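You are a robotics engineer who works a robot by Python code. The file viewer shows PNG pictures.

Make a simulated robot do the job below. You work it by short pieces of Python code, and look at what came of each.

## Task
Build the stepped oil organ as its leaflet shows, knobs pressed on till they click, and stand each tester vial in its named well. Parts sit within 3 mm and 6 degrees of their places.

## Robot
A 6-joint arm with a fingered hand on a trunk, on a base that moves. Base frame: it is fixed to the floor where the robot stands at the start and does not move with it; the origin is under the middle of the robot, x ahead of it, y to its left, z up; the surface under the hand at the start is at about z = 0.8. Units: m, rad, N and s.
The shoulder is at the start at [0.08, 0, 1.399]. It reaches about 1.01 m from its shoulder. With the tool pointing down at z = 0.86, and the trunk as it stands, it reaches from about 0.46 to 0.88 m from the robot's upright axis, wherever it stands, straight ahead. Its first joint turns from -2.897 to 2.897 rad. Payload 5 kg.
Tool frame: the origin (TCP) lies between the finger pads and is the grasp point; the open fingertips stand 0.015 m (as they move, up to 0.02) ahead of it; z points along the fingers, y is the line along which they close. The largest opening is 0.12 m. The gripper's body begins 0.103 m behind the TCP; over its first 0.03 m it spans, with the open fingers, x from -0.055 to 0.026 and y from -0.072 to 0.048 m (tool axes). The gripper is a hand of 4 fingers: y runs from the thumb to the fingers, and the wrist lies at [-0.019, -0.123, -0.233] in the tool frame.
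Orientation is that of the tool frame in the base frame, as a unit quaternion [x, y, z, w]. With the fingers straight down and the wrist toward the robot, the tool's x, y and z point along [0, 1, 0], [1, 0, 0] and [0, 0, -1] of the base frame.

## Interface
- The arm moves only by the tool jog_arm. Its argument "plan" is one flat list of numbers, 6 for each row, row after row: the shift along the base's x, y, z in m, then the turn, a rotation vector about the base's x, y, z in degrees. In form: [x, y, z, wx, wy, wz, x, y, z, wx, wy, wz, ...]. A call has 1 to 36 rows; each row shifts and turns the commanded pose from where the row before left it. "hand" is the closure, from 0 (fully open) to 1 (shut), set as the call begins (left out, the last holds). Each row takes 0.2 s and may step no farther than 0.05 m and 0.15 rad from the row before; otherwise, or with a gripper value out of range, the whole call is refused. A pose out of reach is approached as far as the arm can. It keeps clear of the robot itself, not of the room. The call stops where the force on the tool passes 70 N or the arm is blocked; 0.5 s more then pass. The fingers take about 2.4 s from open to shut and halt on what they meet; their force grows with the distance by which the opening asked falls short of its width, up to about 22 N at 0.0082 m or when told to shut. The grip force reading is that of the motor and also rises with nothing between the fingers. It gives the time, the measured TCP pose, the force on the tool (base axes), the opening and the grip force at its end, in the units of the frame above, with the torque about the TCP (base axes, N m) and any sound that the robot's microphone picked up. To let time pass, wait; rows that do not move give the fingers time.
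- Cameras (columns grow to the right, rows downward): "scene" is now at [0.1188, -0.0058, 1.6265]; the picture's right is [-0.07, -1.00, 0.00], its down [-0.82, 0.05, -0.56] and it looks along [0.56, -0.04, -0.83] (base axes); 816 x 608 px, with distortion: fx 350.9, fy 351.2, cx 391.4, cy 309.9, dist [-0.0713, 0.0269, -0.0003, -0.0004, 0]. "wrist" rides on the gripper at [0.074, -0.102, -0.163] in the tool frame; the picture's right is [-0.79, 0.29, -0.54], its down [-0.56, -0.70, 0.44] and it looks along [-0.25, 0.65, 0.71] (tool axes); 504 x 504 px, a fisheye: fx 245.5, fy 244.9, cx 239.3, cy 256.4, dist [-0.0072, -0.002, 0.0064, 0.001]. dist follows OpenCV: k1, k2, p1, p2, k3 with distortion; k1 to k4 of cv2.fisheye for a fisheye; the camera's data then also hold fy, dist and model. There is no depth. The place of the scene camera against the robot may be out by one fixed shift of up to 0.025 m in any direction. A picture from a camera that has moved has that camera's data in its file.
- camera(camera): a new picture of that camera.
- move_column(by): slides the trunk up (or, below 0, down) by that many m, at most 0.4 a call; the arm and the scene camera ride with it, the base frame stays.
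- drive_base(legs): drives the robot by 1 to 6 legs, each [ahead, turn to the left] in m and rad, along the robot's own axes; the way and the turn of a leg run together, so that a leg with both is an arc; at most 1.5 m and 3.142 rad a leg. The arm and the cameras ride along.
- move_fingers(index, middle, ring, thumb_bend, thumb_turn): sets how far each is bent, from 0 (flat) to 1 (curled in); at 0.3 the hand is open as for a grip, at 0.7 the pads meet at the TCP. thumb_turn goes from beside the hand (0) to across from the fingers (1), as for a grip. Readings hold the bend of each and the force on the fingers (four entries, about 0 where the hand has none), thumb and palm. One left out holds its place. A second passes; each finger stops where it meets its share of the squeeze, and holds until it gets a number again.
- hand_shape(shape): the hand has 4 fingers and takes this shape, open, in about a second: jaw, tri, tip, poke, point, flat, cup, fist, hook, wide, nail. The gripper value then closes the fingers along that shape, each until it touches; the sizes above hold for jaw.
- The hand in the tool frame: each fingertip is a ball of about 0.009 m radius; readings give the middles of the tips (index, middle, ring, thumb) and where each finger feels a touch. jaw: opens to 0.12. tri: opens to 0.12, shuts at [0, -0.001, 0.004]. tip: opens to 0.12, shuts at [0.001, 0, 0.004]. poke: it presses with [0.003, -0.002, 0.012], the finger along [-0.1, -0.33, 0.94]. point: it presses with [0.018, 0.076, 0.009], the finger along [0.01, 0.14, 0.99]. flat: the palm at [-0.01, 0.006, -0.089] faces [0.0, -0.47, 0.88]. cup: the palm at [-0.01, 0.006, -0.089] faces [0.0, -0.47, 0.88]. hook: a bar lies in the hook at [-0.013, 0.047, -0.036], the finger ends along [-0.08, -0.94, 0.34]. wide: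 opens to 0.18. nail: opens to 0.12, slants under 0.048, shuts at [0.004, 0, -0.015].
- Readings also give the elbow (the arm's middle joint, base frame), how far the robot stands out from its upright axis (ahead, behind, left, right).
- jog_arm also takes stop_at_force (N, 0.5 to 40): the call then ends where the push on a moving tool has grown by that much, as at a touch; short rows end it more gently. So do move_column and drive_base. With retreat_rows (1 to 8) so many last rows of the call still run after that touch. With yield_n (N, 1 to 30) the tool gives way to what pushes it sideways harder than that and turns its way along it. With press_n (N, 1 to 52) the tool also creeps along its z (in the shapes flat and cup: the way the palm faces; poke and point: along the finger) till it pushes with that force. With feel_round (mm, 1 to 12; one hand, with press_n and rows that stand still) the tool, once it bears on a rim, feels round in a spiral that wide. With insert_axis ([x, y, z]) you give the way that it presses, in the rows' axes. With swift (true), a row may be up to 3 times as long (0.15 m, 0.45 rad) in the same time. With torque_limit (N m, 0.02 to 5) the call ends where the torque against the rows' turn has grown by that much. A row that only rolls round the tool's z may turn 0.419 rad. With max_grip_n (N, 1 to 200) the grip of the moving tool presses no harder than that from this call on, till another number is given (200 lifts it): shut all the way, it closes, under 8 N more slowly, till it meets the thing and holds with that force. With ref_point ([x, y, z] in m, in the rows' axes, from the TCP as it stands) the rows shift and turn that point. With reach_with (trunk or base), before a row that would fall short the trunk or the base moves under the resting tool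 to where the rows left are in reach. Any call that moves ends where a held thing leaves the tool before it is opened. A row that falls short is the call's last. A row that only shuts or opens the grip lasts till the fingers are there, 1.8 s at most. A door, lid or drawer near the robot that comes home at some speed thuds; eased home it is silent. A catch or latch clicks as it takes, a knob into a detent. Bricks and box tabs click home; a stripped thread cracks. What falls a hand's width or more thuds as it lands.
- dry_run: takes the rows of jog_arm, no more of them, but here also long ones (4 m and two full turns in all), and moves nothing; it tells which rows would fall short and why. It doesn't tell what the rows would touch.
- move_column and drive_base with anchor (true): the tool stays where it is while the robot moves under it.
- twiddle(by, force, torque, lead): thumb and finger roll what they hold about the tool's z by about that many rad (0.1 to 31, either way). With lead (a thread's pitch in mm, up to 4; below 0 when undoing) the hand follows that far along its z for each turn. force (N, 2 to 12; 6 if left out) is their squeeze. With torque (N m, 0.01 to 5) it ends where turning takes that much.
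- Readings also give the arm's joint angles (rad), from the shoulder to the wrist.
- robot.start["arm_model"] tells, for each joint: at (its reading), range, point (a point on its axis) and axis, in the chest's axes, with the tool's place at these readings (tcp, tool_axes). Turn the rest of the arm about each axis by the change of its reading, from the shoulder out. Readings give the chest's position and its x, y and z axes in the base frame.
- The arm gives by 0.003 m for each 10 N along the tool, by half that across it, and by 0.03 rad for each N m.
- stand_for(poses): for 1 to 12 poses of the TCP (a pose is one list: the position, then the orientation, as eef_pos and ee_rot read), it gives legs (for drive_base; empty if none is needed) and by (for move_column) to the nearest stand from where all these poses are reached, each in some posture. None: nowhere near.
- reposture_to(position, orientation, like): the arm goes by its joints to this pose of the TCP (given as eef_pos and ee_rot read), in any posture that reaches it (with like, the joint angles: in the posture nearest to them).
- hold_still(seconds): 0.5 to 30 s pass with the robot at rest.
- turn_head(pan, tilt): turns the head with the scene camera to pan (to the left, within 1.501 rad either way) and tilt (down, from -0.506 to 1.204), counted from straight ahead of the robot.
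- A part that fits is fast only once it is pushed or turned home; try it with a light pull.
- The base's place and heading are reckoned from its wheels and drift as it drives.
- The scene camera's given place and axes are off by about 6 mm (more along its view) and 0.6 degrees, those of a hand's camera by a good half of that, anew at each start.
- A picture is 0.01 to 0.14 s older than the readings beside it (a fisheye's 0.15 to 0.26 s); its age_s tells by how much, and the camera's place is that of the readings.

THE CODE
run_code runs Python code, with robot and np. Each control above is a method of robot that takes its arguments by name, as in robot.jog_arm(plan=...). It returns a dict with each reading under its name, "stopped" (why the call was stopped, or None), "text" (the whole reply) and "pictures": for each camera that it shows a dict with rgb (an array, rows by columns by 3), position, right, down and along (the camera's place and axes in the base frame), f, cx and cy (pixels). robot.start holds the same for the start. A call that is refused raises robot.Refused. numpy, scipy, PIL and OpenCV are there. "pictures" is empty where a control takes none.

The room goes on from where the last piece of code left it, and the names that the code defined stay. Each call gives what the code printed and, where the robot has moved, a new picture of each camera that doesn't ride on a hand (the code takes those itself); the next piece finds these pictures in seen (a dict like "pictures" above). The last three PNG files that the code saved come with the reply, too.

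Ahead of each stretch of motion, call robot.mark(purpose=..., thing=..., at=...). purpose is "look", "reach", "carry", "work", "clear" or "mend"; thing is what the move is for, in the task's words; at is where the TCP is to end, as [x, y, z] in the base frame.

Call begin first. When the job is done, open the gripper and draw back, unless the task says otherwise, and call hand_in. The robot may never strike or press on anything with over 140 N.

Request:
begin()

```text
The code runs in /workdir/runs/start0.
time_s: 0.0
eef_pos: [0.5447, -0.0549, 1.07]
ee_rot: [0.707, 0.707, 0.001, 0.002]
ft_force: [-0.5, -0.8, 0.2]
wrist_torque: [0.0, 0.02, 0.03]
gripper_width: 0.1196
gripper_force: 0.1
shape: jaw
bend: [0.3, 0.3, 0.3, 0.3, 0.97]
finger forces: [0.1, 0.0, 0.1, 0.0, 0.0, 0.0]
fingertips: [[0.0075, 0.068, 0.0038], [-0.0136, 0.069, 0.0052], [-0.0358, 0.0692, 0.0002], [-0.0002, -0.0686, 0.002]]
joint angles: [0.215, 0.295, 0.0, 2.358, 0.143, -2.011, -0.112]
elbow: [0.2344, -0.0347, 1.0214]
trunk travel left (down, up): [-0.678, 0.162]
robot x, y, heading: [0.0032, 0.0001, -0.003]
stands out: [0.637, 0.296, 0.338, 0.338]
chest position: [-0.0001, 0.0001, 1.3989]
chest axes: [[1.0, 0.0, -0.0001], [0.0, 1.0, 0.0], [0.0001, 0.0, 1.0]]
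head pan, tilt: [-0.065, 0.97]
at 0 s; pictures: scene
```

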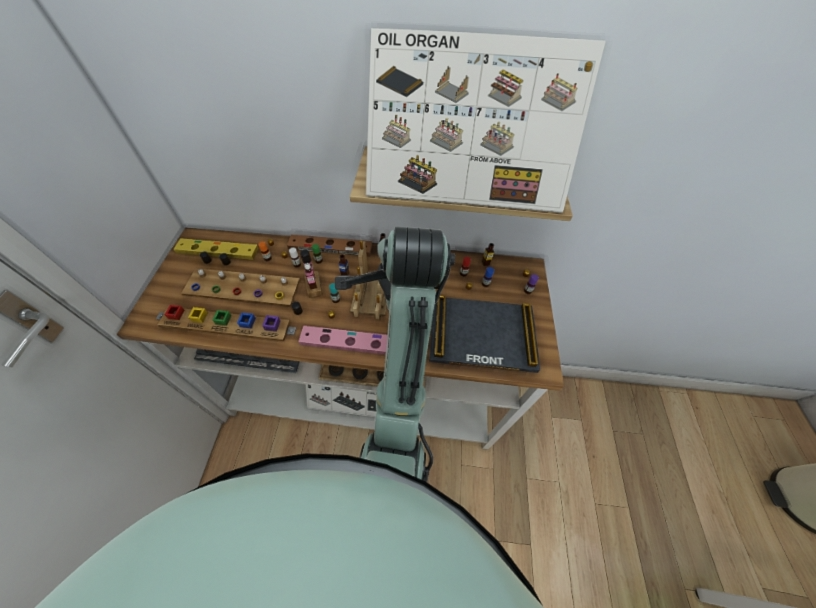

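```python
import cv2, os, json
from PIL import Image
print(os.getcwd())
print(robot.start.keys())
print({k:v for k,v in robot.start.items() if k not in('pictures','text')})
s=robot.camera(camera='scene'); w=robot.camera(camera='wrist')
P=s['pictures']['scene']; W=w['pictures']['wrist']
print({k:v for k,v in P.items() if k!='rgb'}); print({k:v for k,v in W.items() if k!='rgb'})
def save(a,name,box=None,sc=1):
    if box: a=a[box[1]:box[3],box[0]:box[2]]
    if sc!=1: a=cv2.resize(a,None,fx=sc,fy=sc,interpolation=cv2.INTER_CUBIC)
    Image.fromarray(a).save(name)
save(P['rgb'],'leaf.png',(355,20,615,220),5)
save(P['rgb'],'tab.png',(110,210,580,430),3)
save(W['rgb'],'w.png',None,2)
```

```text
/workdir/runs/start0
dict_keys(['stopped', 'text', 'time_s', 'eef_pos', 'ee_rot', 'ft_force', 'wrist_torque', 'gripper_width', 'gripper_force', 'shape', 'bend', 'finger forces', 'fingertips', 'joint angles', 'elbow', 'trunk travel left (down, up)', 'robot x, y, heading', 'stands out', 'chest position', 'chest axes', 'head pan, tilt', 'pictures', 'arm_model'])
{'stopped': None, 'time_s': 0.0, 'eef_pos': [0.5447, -0.0549, 1.07], 'ee_rot': [0.707, 0.707, 0.001, 0.002], 'ft_force': [-0.5, -0.8, 0.2], 'wrist_torque': [0.0, 0.02, 0.03], 'gripper_width': 0.1196, 'gripper_force': 0.1, 'shape': 'jaw', 'bend': [0.3, 0.3, 0.3, 0.3, 0.97], 'finger forces': [0.1, 0.0, 0.1, 0.0, 0.0, 0.0], 'fingertips': [[0.0075, 0.068, 0.0038], [-0.0136, 0.069, 0.0052], [-0.0358, 0.0692, 0.0002], [-0.0002, -0.0686, 0.002]], 'joint angles': [0.215, 0.295, 0.0, 2.358, 0.143, -2.011, -0.112], 'elbow': [0.2344, -0.0347, 1.0214], 'trunk travel left (down, up)': [-0.678, 0.162], 'robot x, y, heading': [0.0032, 0.0001, -0.003], 'stands out': [0.637, 0.296, 0.338, 0.338], 'chest position': [-0.0001, 0.0001, 1.3989], 'chest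 axes': [[1.0, 0.0, -0.0001], [0.0, 1.0, 0.0], [0.0001, 0.0, 1.0]], 'head pan, tilt': [-0.065, 0.97], 'arm_model': {'at': [0.21415, 0.29496, 0.0, 2.35794, 0.14224, -2.0101, -0.11153], 'range': [[-2.86234, 2.86234], [-1.15192, 2.16421], [0.0, 0.0], [0.03491, 2.56563], [-2.86234, 2.86234], [-2.00713, 2.00713], [-3.00197, 3.00197]], 'point': [[0.0799, 0.0, 0.1051], [0.0799, 0.0, 0.0001], [0.1146, -0.0075, -0.1168], [0.2318, -0.033, -0.3782], [0.315, -0.0511, -0.3003], [0.4211, -0.0741, -0.0963], [0.4634, -0.0742, -0.152]], 'axis': [[0.0001, 0.0, -1.0], [-0.2125, -0.9772, 0.0], [0.0, 0.0, 0.0], [-0.2125, -0.9772, 0.0], [0.4587, -0.0997, 0.883], [-0.088, -0.9939, -0.0666], [0.6052, -0.0002, -0.7961]], 'slides': [False, False, False, False, False, False, False], 'tcp': [0.545, -0.0548, -0.3288], 'tool_axes': [[-0.0006, 1.0, -0.0008], [1.0, 0.0006, 0.0042], [0.0042, -0.0008, -1.0]]}}
{'position': array([ 0.1188, -0.0058,  1.6265]), 'right': array([-0.0654, -0.9979,  0.    ]), 'down': array([-0.8237,  0.054 , -0.5645]), 'along': array([ 0.5633, -0.0369, -0.8254]), 'f': 350.9, 'cx': 391.4, 'cy': 309.9, 'fy': 351.2, 'dist': array([-0.0713,  0.0269, -0.0003, -0.0004,  0.    ]), 'model': 'radial', 'age_s': 0.113}
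{'position': array([0.4431, 0.0203, 1.232 ]), 'right': array([ 0.2877, -0.7885,  0.5436]), 'down': array([-0.6979, -0.5612, -0.4448]), 'along': array([ 0.6558, -0.2514, -0.7118]), 'f': 245.5, 'cx': 239.3, 'cy': 256.4, 'fy': 244.9, 'dist': array([-0.0072, -0.002 ,  0.0064,  0.001 ]), 'model': 'fisheye', 'age_s': 0.228}
at 0 s; pictures: leaf.png, tab.png, w.png
```

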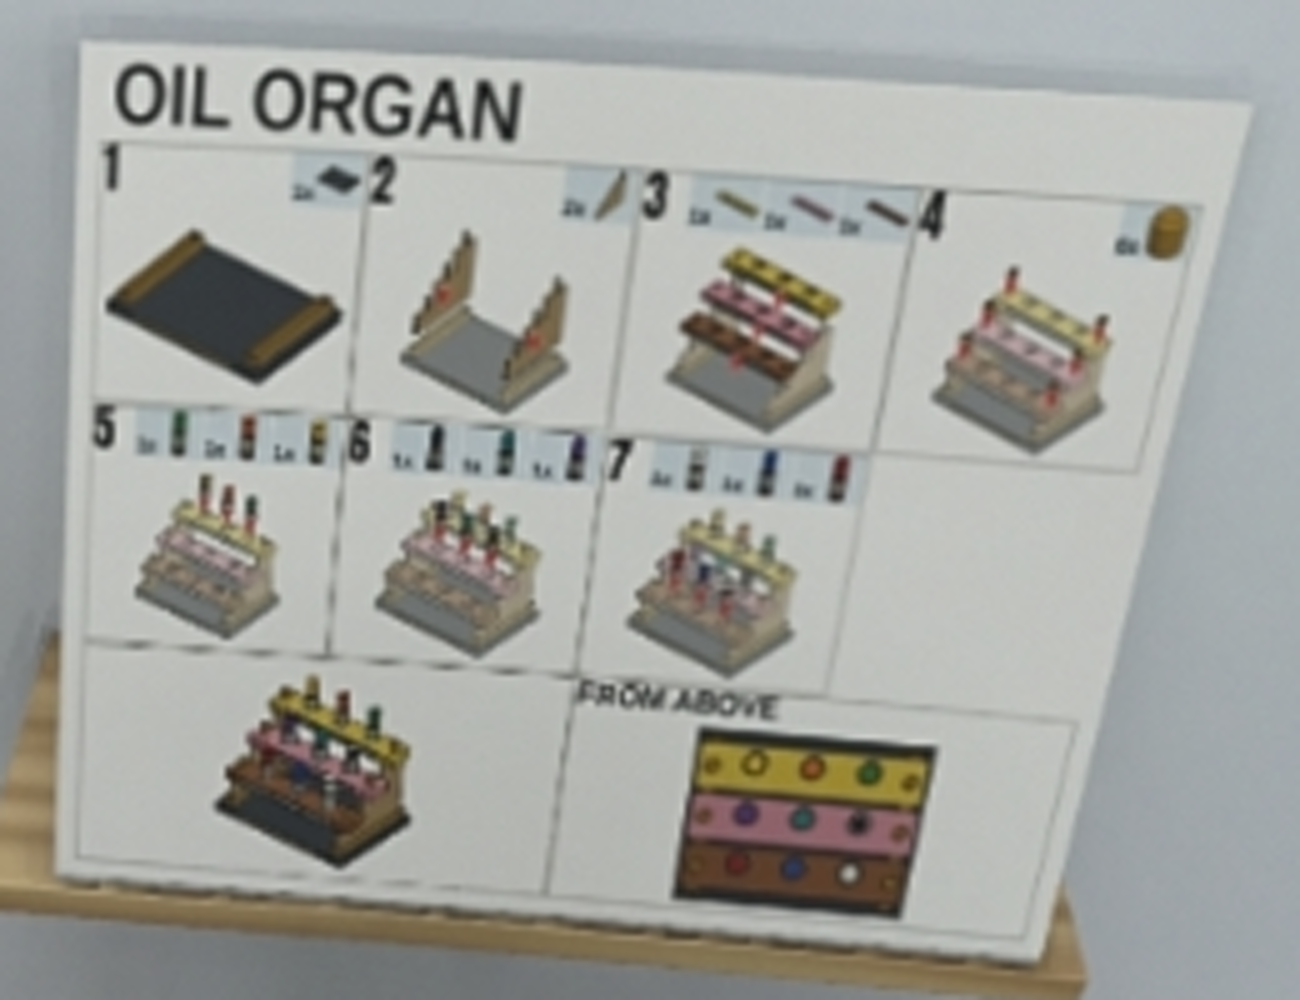

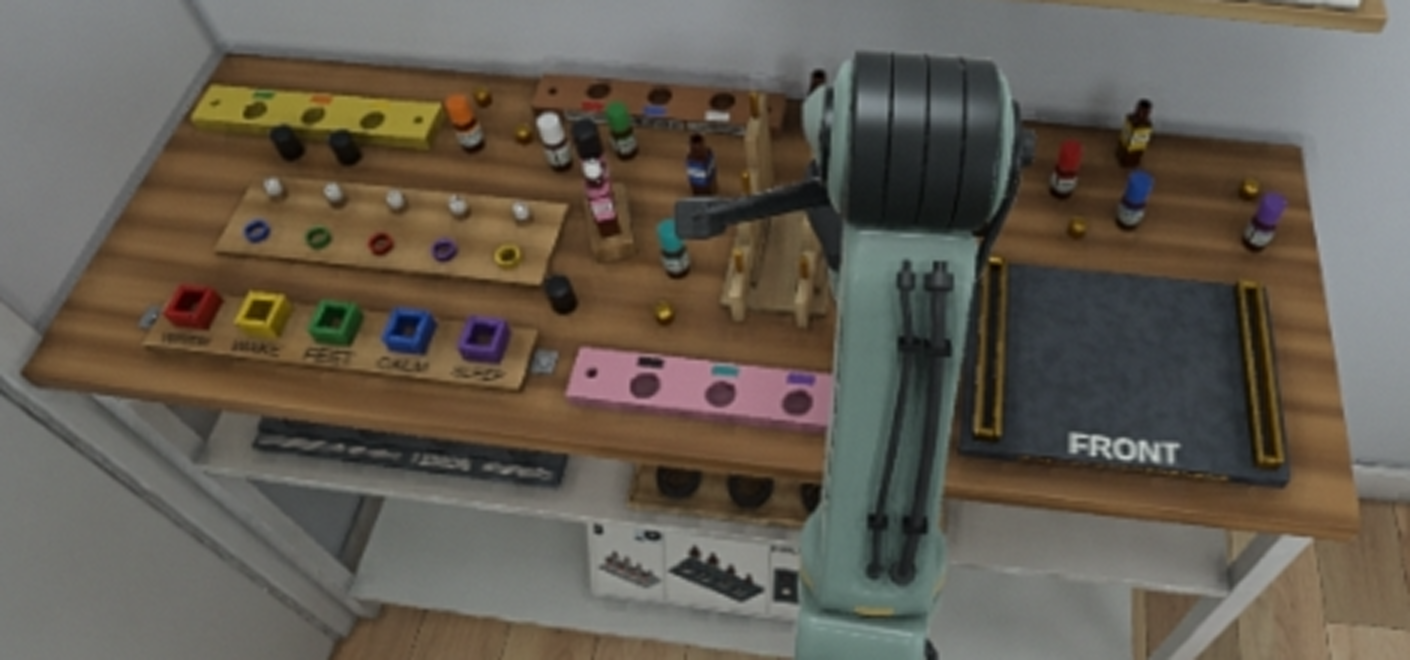

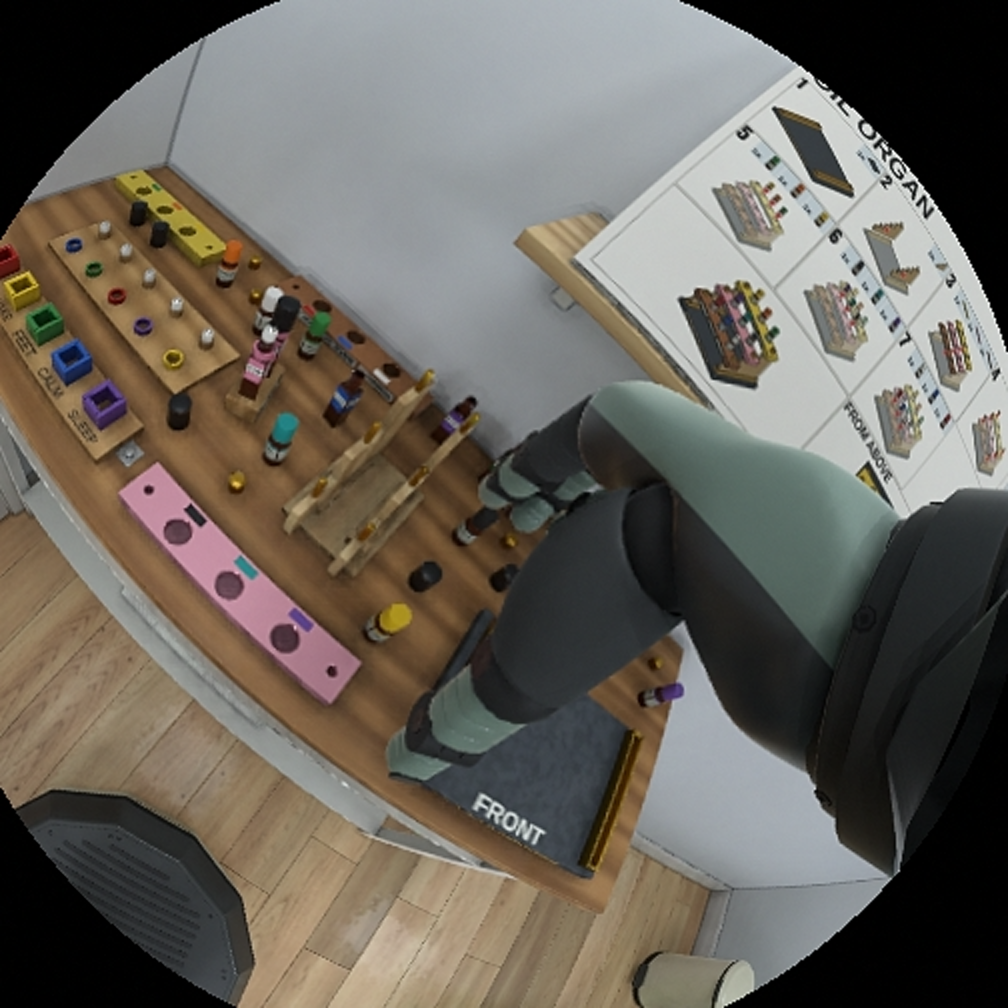

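```python
from scipy.spatial.transform import Rotation as Rot
import time
def camR(c): return np.array([c['right'],c['down'],c['along']])
def proj(c,X):
    X=np.asarray(X,float); sh=X.shape[:-1]
    p=(X.reshape(-1,3)-np.array(c['position']))@camR(c).T
    d=c['dist']
    if c['model']=='fisheye':
        r=np.hypot(p[:,0],p[:,1])+1e-12; th=np.arctan2(r,p[:,2])
        td=th*(1+d[0]*th**2+d[1]*th**4+d[2]*th**6+d[3]*th**8)
        x=p[:,0]/r*td; y=p[:,1]/r*td
    else:
        z=np.maximum(p[:,2],1e-6)
        a=p[:,0]/z;b=p[:,1]/z;r2=a*a+b*b
        k=1+d[0]*r2+d[1]*r2**2+d[4]*r2**3
        x=a*k+2*d[2]*a*b+d[3]*(r2+2*a*a); y=b*k+d[2]*(r2+2*b*b)+2*d[3]*a*b
    return np.stack([c['f']*x+c['cx'],c['fy']*y+c['cy']],-1).reshape(sh+(2,))
def ray(c,u,v):
    x=(u-c['cx'])/c['f'];y=(v-c['cy'])/c['fy'];d=c['dist']
    if c['model']=='fisheye':
        td=np.hypot(x,y)+1e-12;th=td
        for i in range(30):
            th=td/(1+d[0]*th**2+d[1]*th**4+d[2]*th**6+d[3]*th**8)
        p=np.array([x/td*np.sin(th),y/td*np.sin(th),np.cos(th)])
    else:
        a,b=x,y
        for i in range(30):
            r2=a*a+b*b;k=1+d[0]*r2+d[1]*r2**2+d[4]*r2**3
            a,b=(x-2*d[2]*a*b-d[3]*(r2+2*a*a))/k,(y-d[2]*(r2+2*b*b)-2*d[3]*a*b)/k
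        p=np.array([a,b,1.]);p/=np.linalg.norm(p)
    return camR(c).T@p
def onz(c,u,v,z):
    r=ray(c,u,v);o=np.array(c['position']);return o+r*(z-o[2])/r[2]
def tri(obs):
    A=np.zeros((3,3));b=np.zeros(3)
    for c,u,v in obs:
        r=ray(c,u,v);M=np.eye(3)-np.outer(r,r);A+=M;b+=M@np.array(c['position'])
    X=np.linalg.solve(A,b)
    return X,[np.round(proj(c,X)-[u,v],2) for c,u,v in obs]
def grab(cam,n=6):
    ps=[robot.camera(camera=cam) for i in range(n)]
    c=dict(ps[-1]['pictures'][cam])
    c['rgb']=np.mean([p['pictures'][cam]['rgb'].astype(np.float32) for p in ps],0).round().astype(np.uint8)
    c['tcp']=np.array(ps[-1]['eef_pos']);c['rot']=np.array(ps[-1]['ee_rot'])
    return c
def ortho(c,z,x0,x1,y0,y1,res=0.001,name=None,grid=0.05):
    xs=np.arange(x1,x0,-res);ys=np.arange(y1,y0,-res)
    Y,X=np.meshgrid(ys,xs)
    uv=proj(c,np.stack([X,Y,np.full_like(X,z)],-1)).astype(np.float32)
    im=cv2.remap(c['rgb'],uv[...,0],uv[...,1],cv2.INTER_CUBIC)
    if grid:
        for x in np.arange(np.ceil(x0/grid)*grid,x1,grid):
            r=int(round((x1-x)/res));cv2.line(im,(0,r),(12,r),(0,255,255),1);cv2.putText(im,'%.2f'%x,(14,r+4),0,0.4,(0,255,255),1)
            for y in np.arange(np.ceil(y0/grid)*grid,y1,grid):
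                q=int(round((y1-y)/res));cv2.drawMarker(im,(q,r),(0,255,255),0,5,1)
        for y in np.arange(np.ceil(y0/grid)*grid,y1,grid):
            q=int(round((y1-y)/res));cv2.putText(im,'%.2f'%y,(q-16,12),0,0.4,(0,255,255),1)
    if name: Image.fromarray(im).save(name)
    return im
def zoom(c,box,sc,name=None,pts=None,gain=1.0,tick=10):
    a=c['rgb'] if isinstance(c,dict) else c
    x0,y0,x1,y1=box
    U,V=np.meshgrid(x0+np.arange((x1-x0)*sc)/sc,y0+np.arange((y1-y0)*sc)/sc)
    im=cv2.remap(a,U.astype(np.float32),V.astype(np.float32),cv2.INTER_CUBIC)
    if gain!=1: im=(255*(im/255.)**(1/gain)).astype(np.uint8)
    for x in range(int(np.ceil(x0/tick))*tick,x1,tick):
        q=int((x-x0)*sc);cv2.line(im,(q,0),(q,6),(0,255,255),1);cv2.putText(im,str(x),(q-12,18),0,0.38,(0,255,255),1)
    for y in range(int(np.ceil(y0/tick))*tick,y1,tick):
        q=int((y-y0)*sc);cv2.line(im,(0,q),(6,q),(0,255,255),1);cv2.putText(im,str(y),(8,q+4),0,0.38,(0,255,255),1)
    if pts is not None:
        for p in pts:
            p=np.asarray(p,float)
            if len(p)==3: p=proj(c,p)
            cv2.drawMarker(im,(int(round((p[0]-x0)*sc)),int(round((p[1]-y0)*sc))),(255,0,255),0,9,1)
    if name: Image.fromarray(im).save(name)
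    return im
def persp(c,target,fov,size=900,name=None,up=(0,0,1),gain=1.0,pts=None):
    o=np.array(c['position']);a=np.array(target)-o;a/=np.linalg.norm(a)
    r=np.cross(a,up);r/=np.linalg.norm(r);d=np.cross(a,r)
    f=size/2/np.tan(np.radians(fov/2))
    U,V=np.meshgrid(np.arange(size)-size/2,np.arange(size)-size/2)
    X=o+a+U[...,None]/f*r+V[...,None]/f*d
    uv=proj(c,X).astype(np.float32)
    im=cv2.remap(c['rgb'],uv[...,0],uv[...,1],cv2.INTER_CUBIC)
    if gain!=1: im=(255*(im/255.)**(1/gain)).astype(np.uint8)
    v=dict(position=o,right=r,down=d,along=a,f=f,fy=f,cx=size/2,cy=size/2,dist=np.zeros(5),model='radial',rgb=im.copy())
    if pts is not None:
        for p in pts:
            p=proj(v,p);cv2.drawMarker(im,(int(round(p[0])),int(round(p[1]))),(255,0,255),0,9,1)
    if name: Image.fromarray(im).save(name)
    return v
S0=grab('scene',10);W0=grab('wrist',10)
print(robot.camera(camera='scene')['time_s'])
ortho(S0,0.8,0.35,0.85,-0.45,0.8,0.0008,'o1.png')
ortho(W0,0.8,0.35,0.85,-0.45,0.8,0.0008,'o2.png')
v=persp(W0,[0.8,-0.12,1.25],75,1200,'l2.png')
```

```text
Traceback (most recent call last):
  File "code2", line 93, in <module>
    S0=grab('scene',10);W0=grab('wrist',10)
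  File "code2", line 45, in grab
    c['tcp']=np.array(ps[-1]['eef_pos']);c['rot']=np.array(ps[-1]['ee_rot'])
                      ~~~~~~^^^^^^^^^^^
KeyError: 'eef_pos'
at 0 s; pictures: none, as the robot has not moved
```

```python
print({k:v for k,v in s.items() if k!='pictures'})
ST=dict(robot.start)
def grab(cam,n=6):
    ps=[robot.camera(camera=cam) for i in range(n)]
    c=dict(ps[-1]['pictures'][cam])
    c['rgb']=np.mean([p['pictures'][cam]['rgb'].astype(np.float32) for p in ps],0).round().astype(np.uint8)
    c['tcp']=np.array(ST['eef_pos']);c['rot']=np.array(ST['ee_rot'])
    return c
S0=grab('scene',10);W0=grab('wrist',10)
print(np.abs(S0['rgb'].astype(int)-P['rgb']).mean())
ortho(S0,0.8,0.35,0.85,-0.45,0.8,0.0008,'o1.png')
ortho(W0,0.8,0.35,0.85,-0.45,0.8,0.0008,'o2.png')
v=persp(W0,[0.8,-0.12,1.25],75,1200,'l2.png')
```

```text
{'stopped': None, 'text': 'taken', 'taken': ''}
0.5978920762383901
at 0 s; pictures: o1.png, o2.png, l2.png
```

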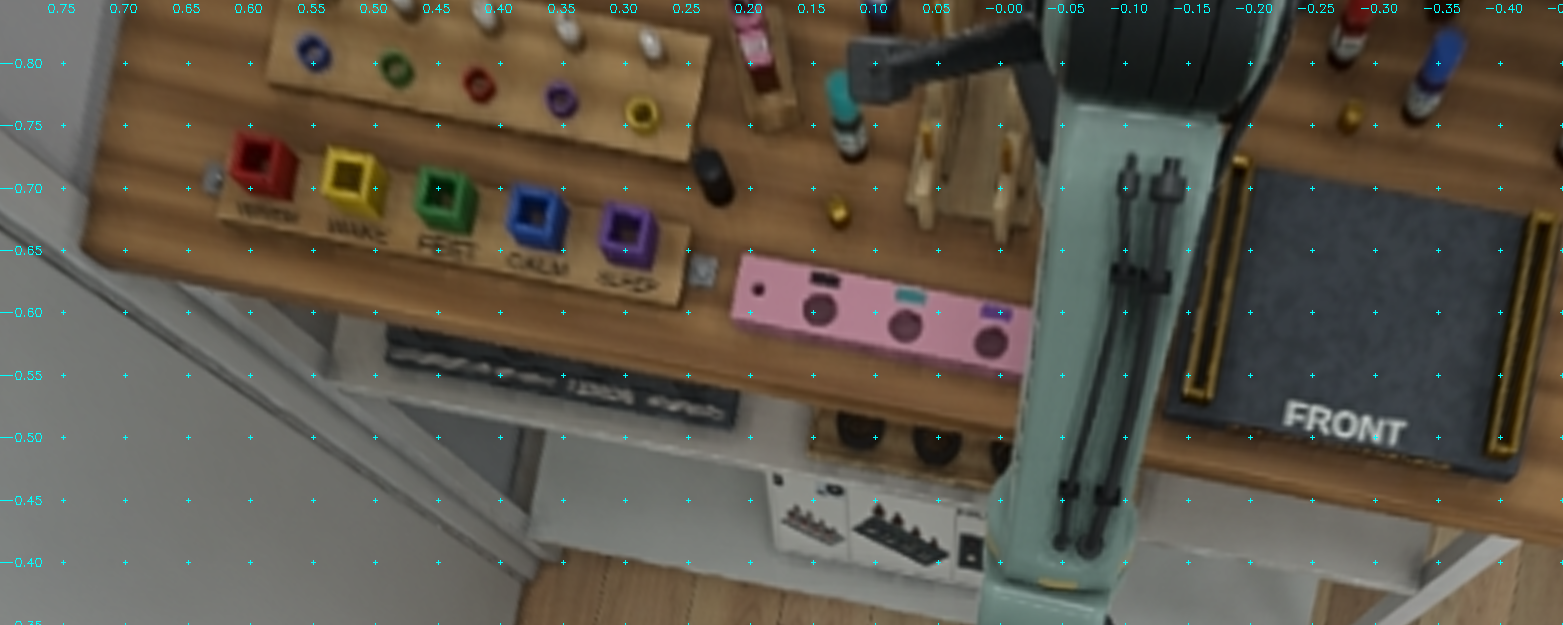

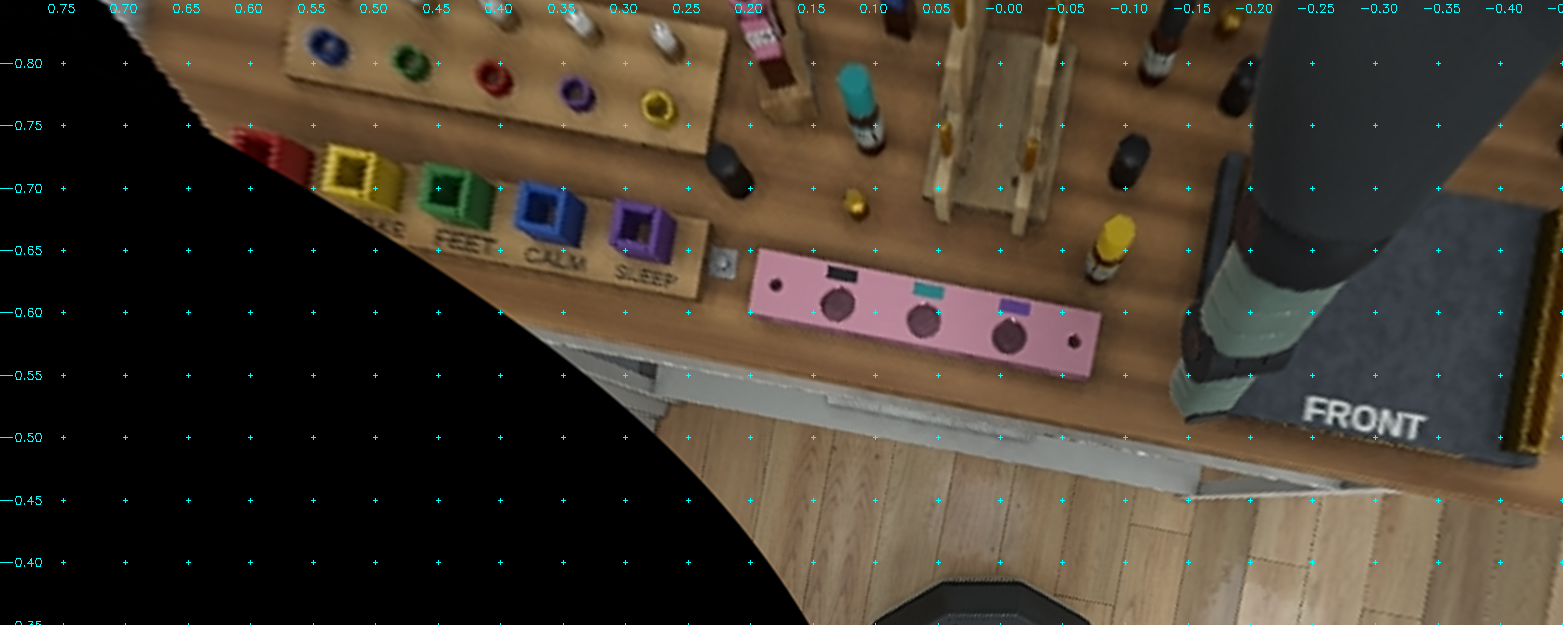

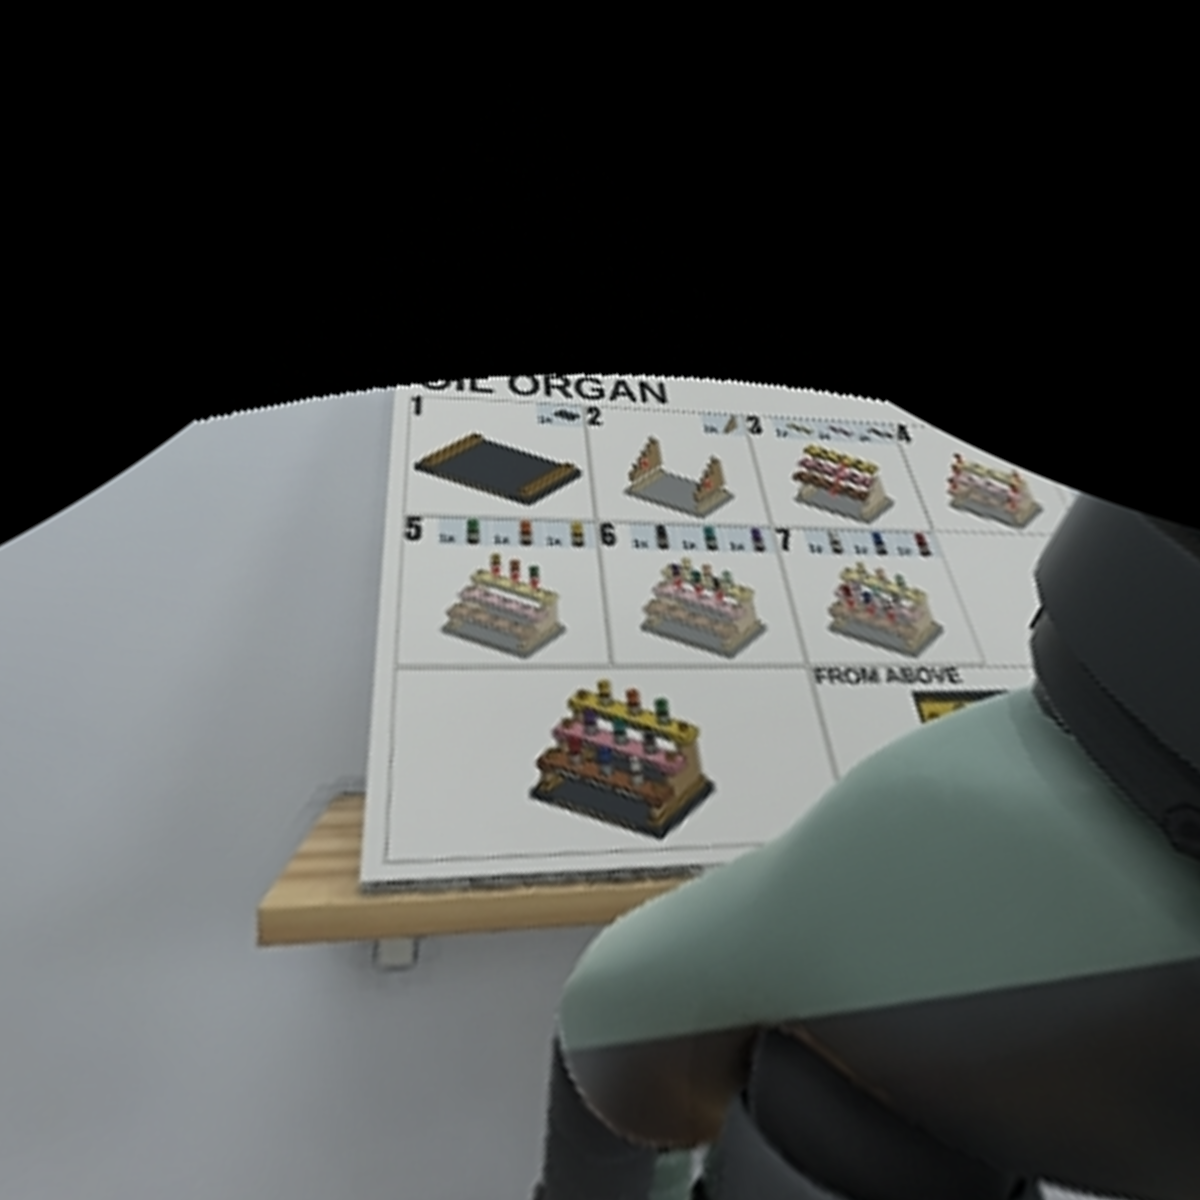

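```python
ortho(S0,0.8,0.42,1.12,-0.52,0.8,0.0008,'o1.png')
v=persp(W0,[0.80,0.02,0.85],50,1200,'l2.png',gain=1.2)
zoom(S0,(250,220,400,330),9,'z.png',gain=1.2)
```

```text
at 0 s; pictures: o1.png, l2.png, z.png
```

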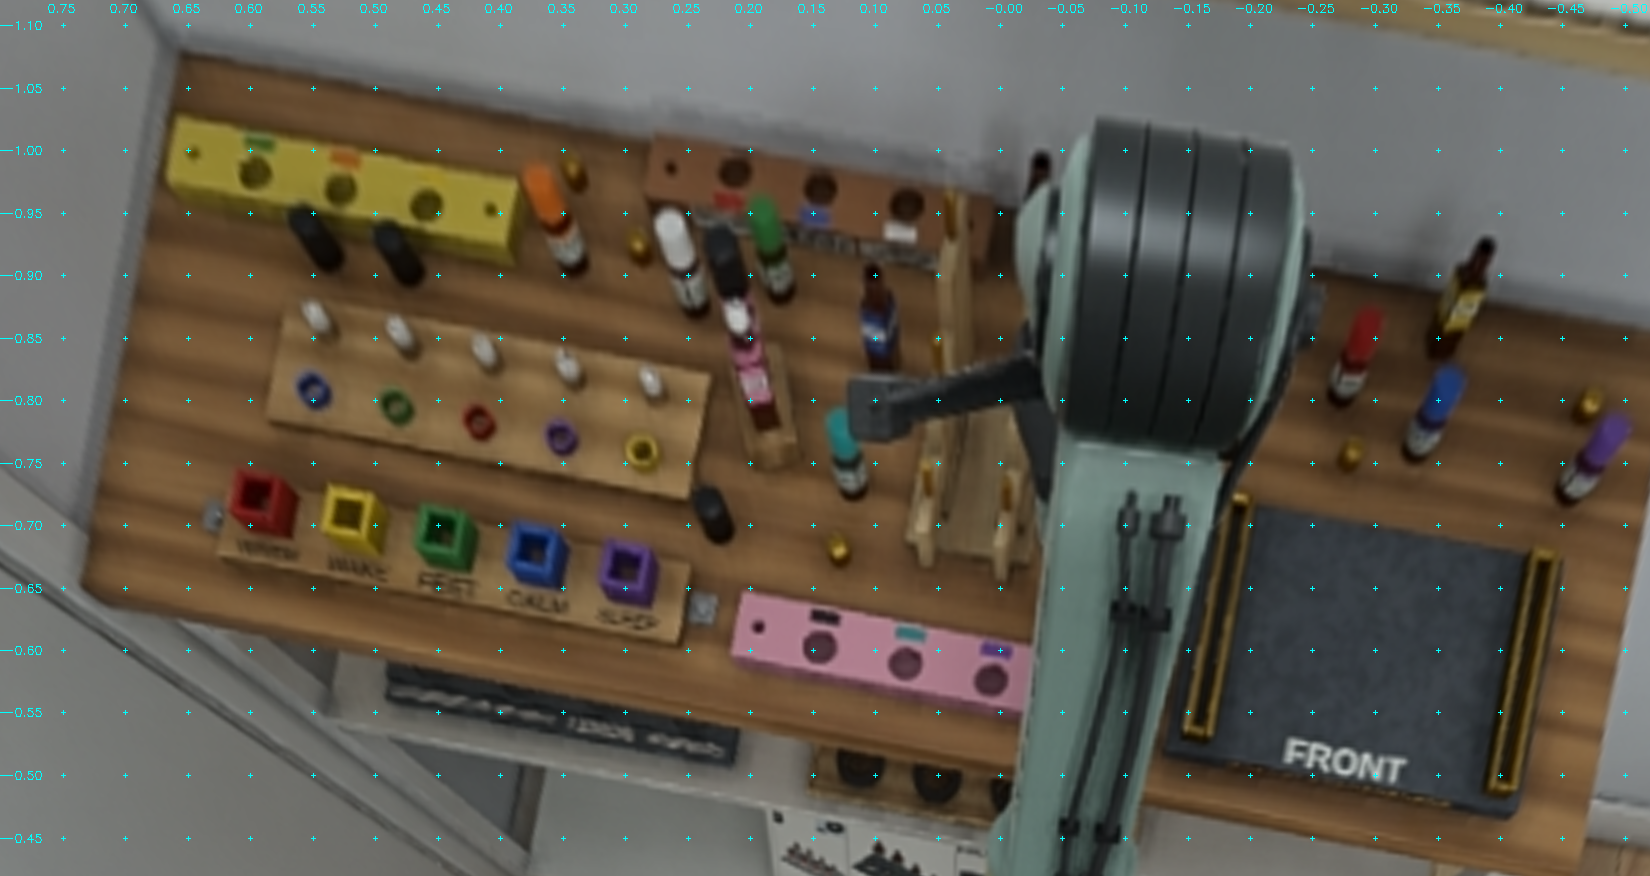

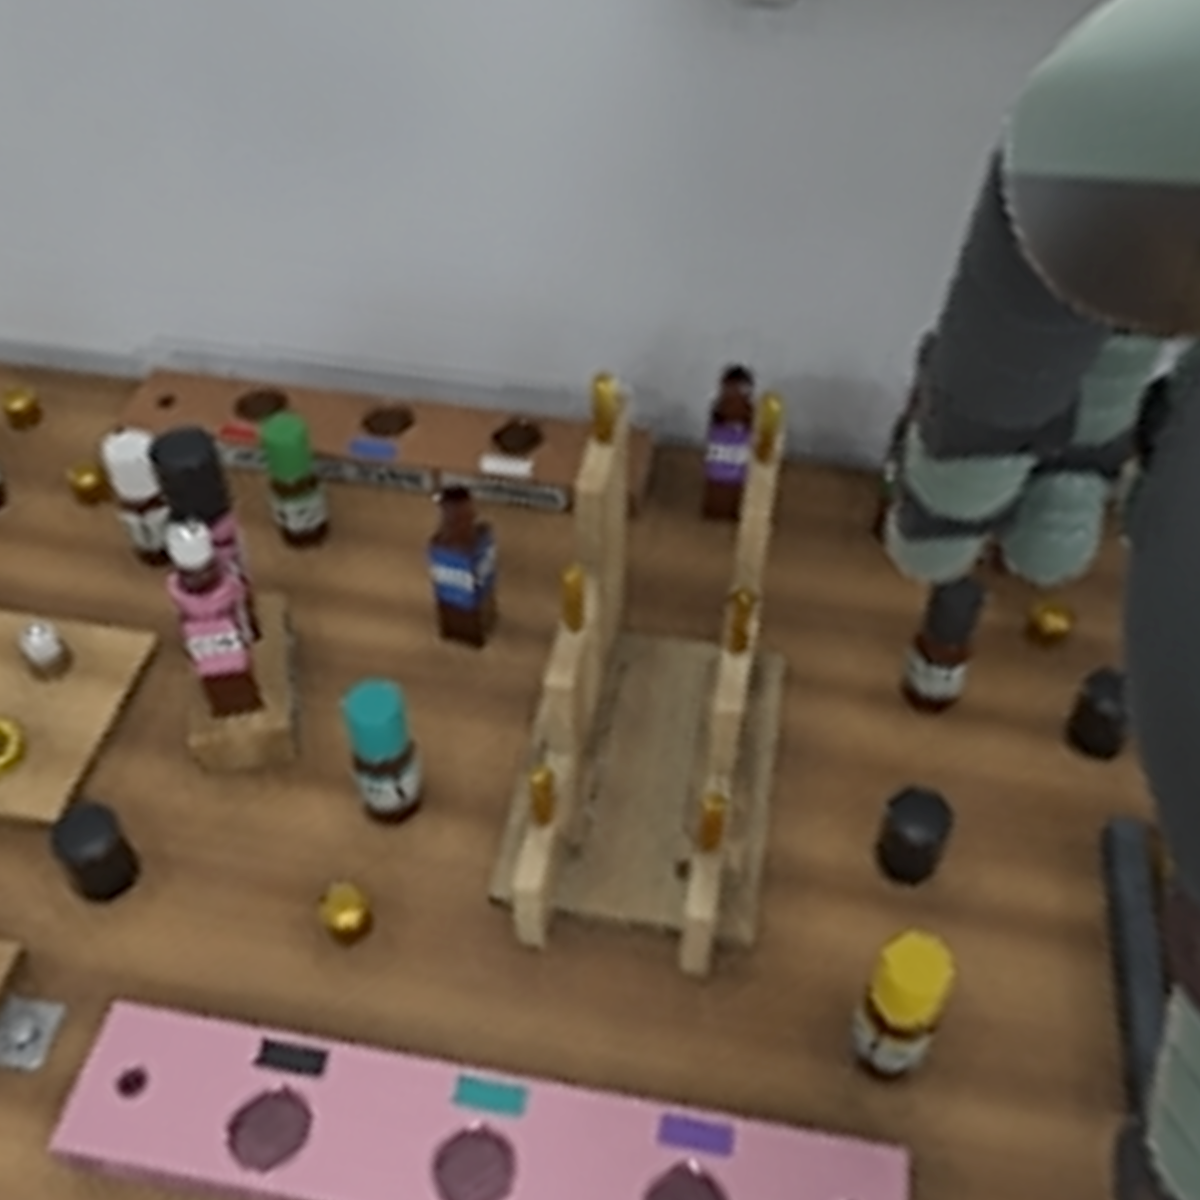

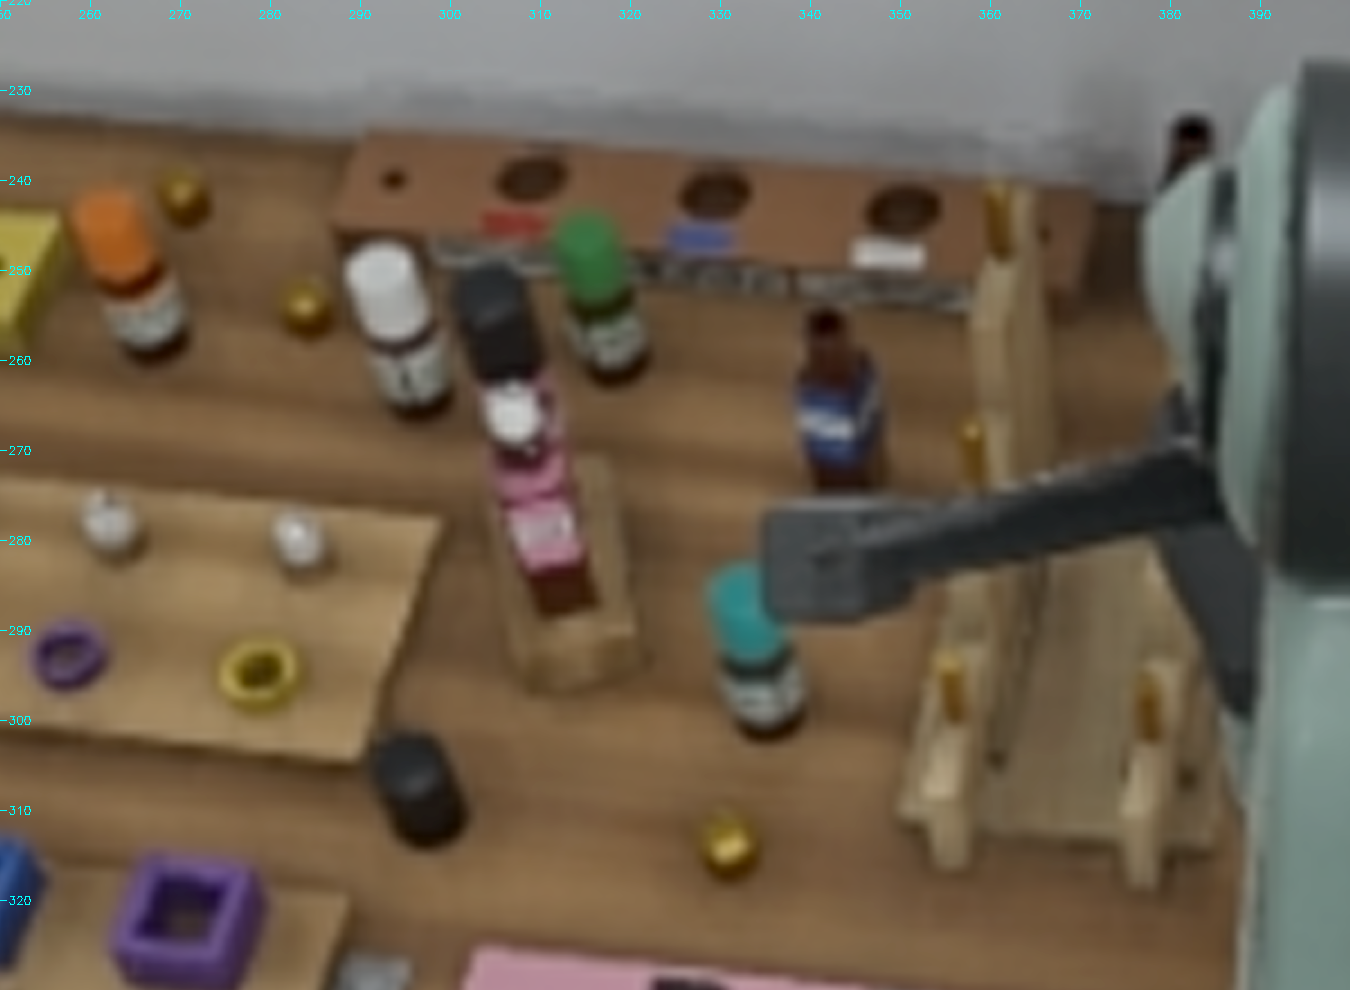

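```python
a=zoom(S0,(340,135,400,215),10); b=zoom(W0,(245,90,325,170),10)
Image.fromarray(np.hstack([a,b])).save('z1.png')
a=zoom(S0,(345,230,395,325),11,gain=1.2); b=zoom(W0,(135,178,245,295),9,gain=1.2)
h=min(a.shape[0],b.shape[0]);Image.fromarray(np.hstack([a[:h],b[:h]])).save('z2.png')
zoom(S0,(420,230,570,390),7,'z3.png',gain=1.3)
```

```text
at 0 s; pictures: z1.png, z2.png, z3.png
```

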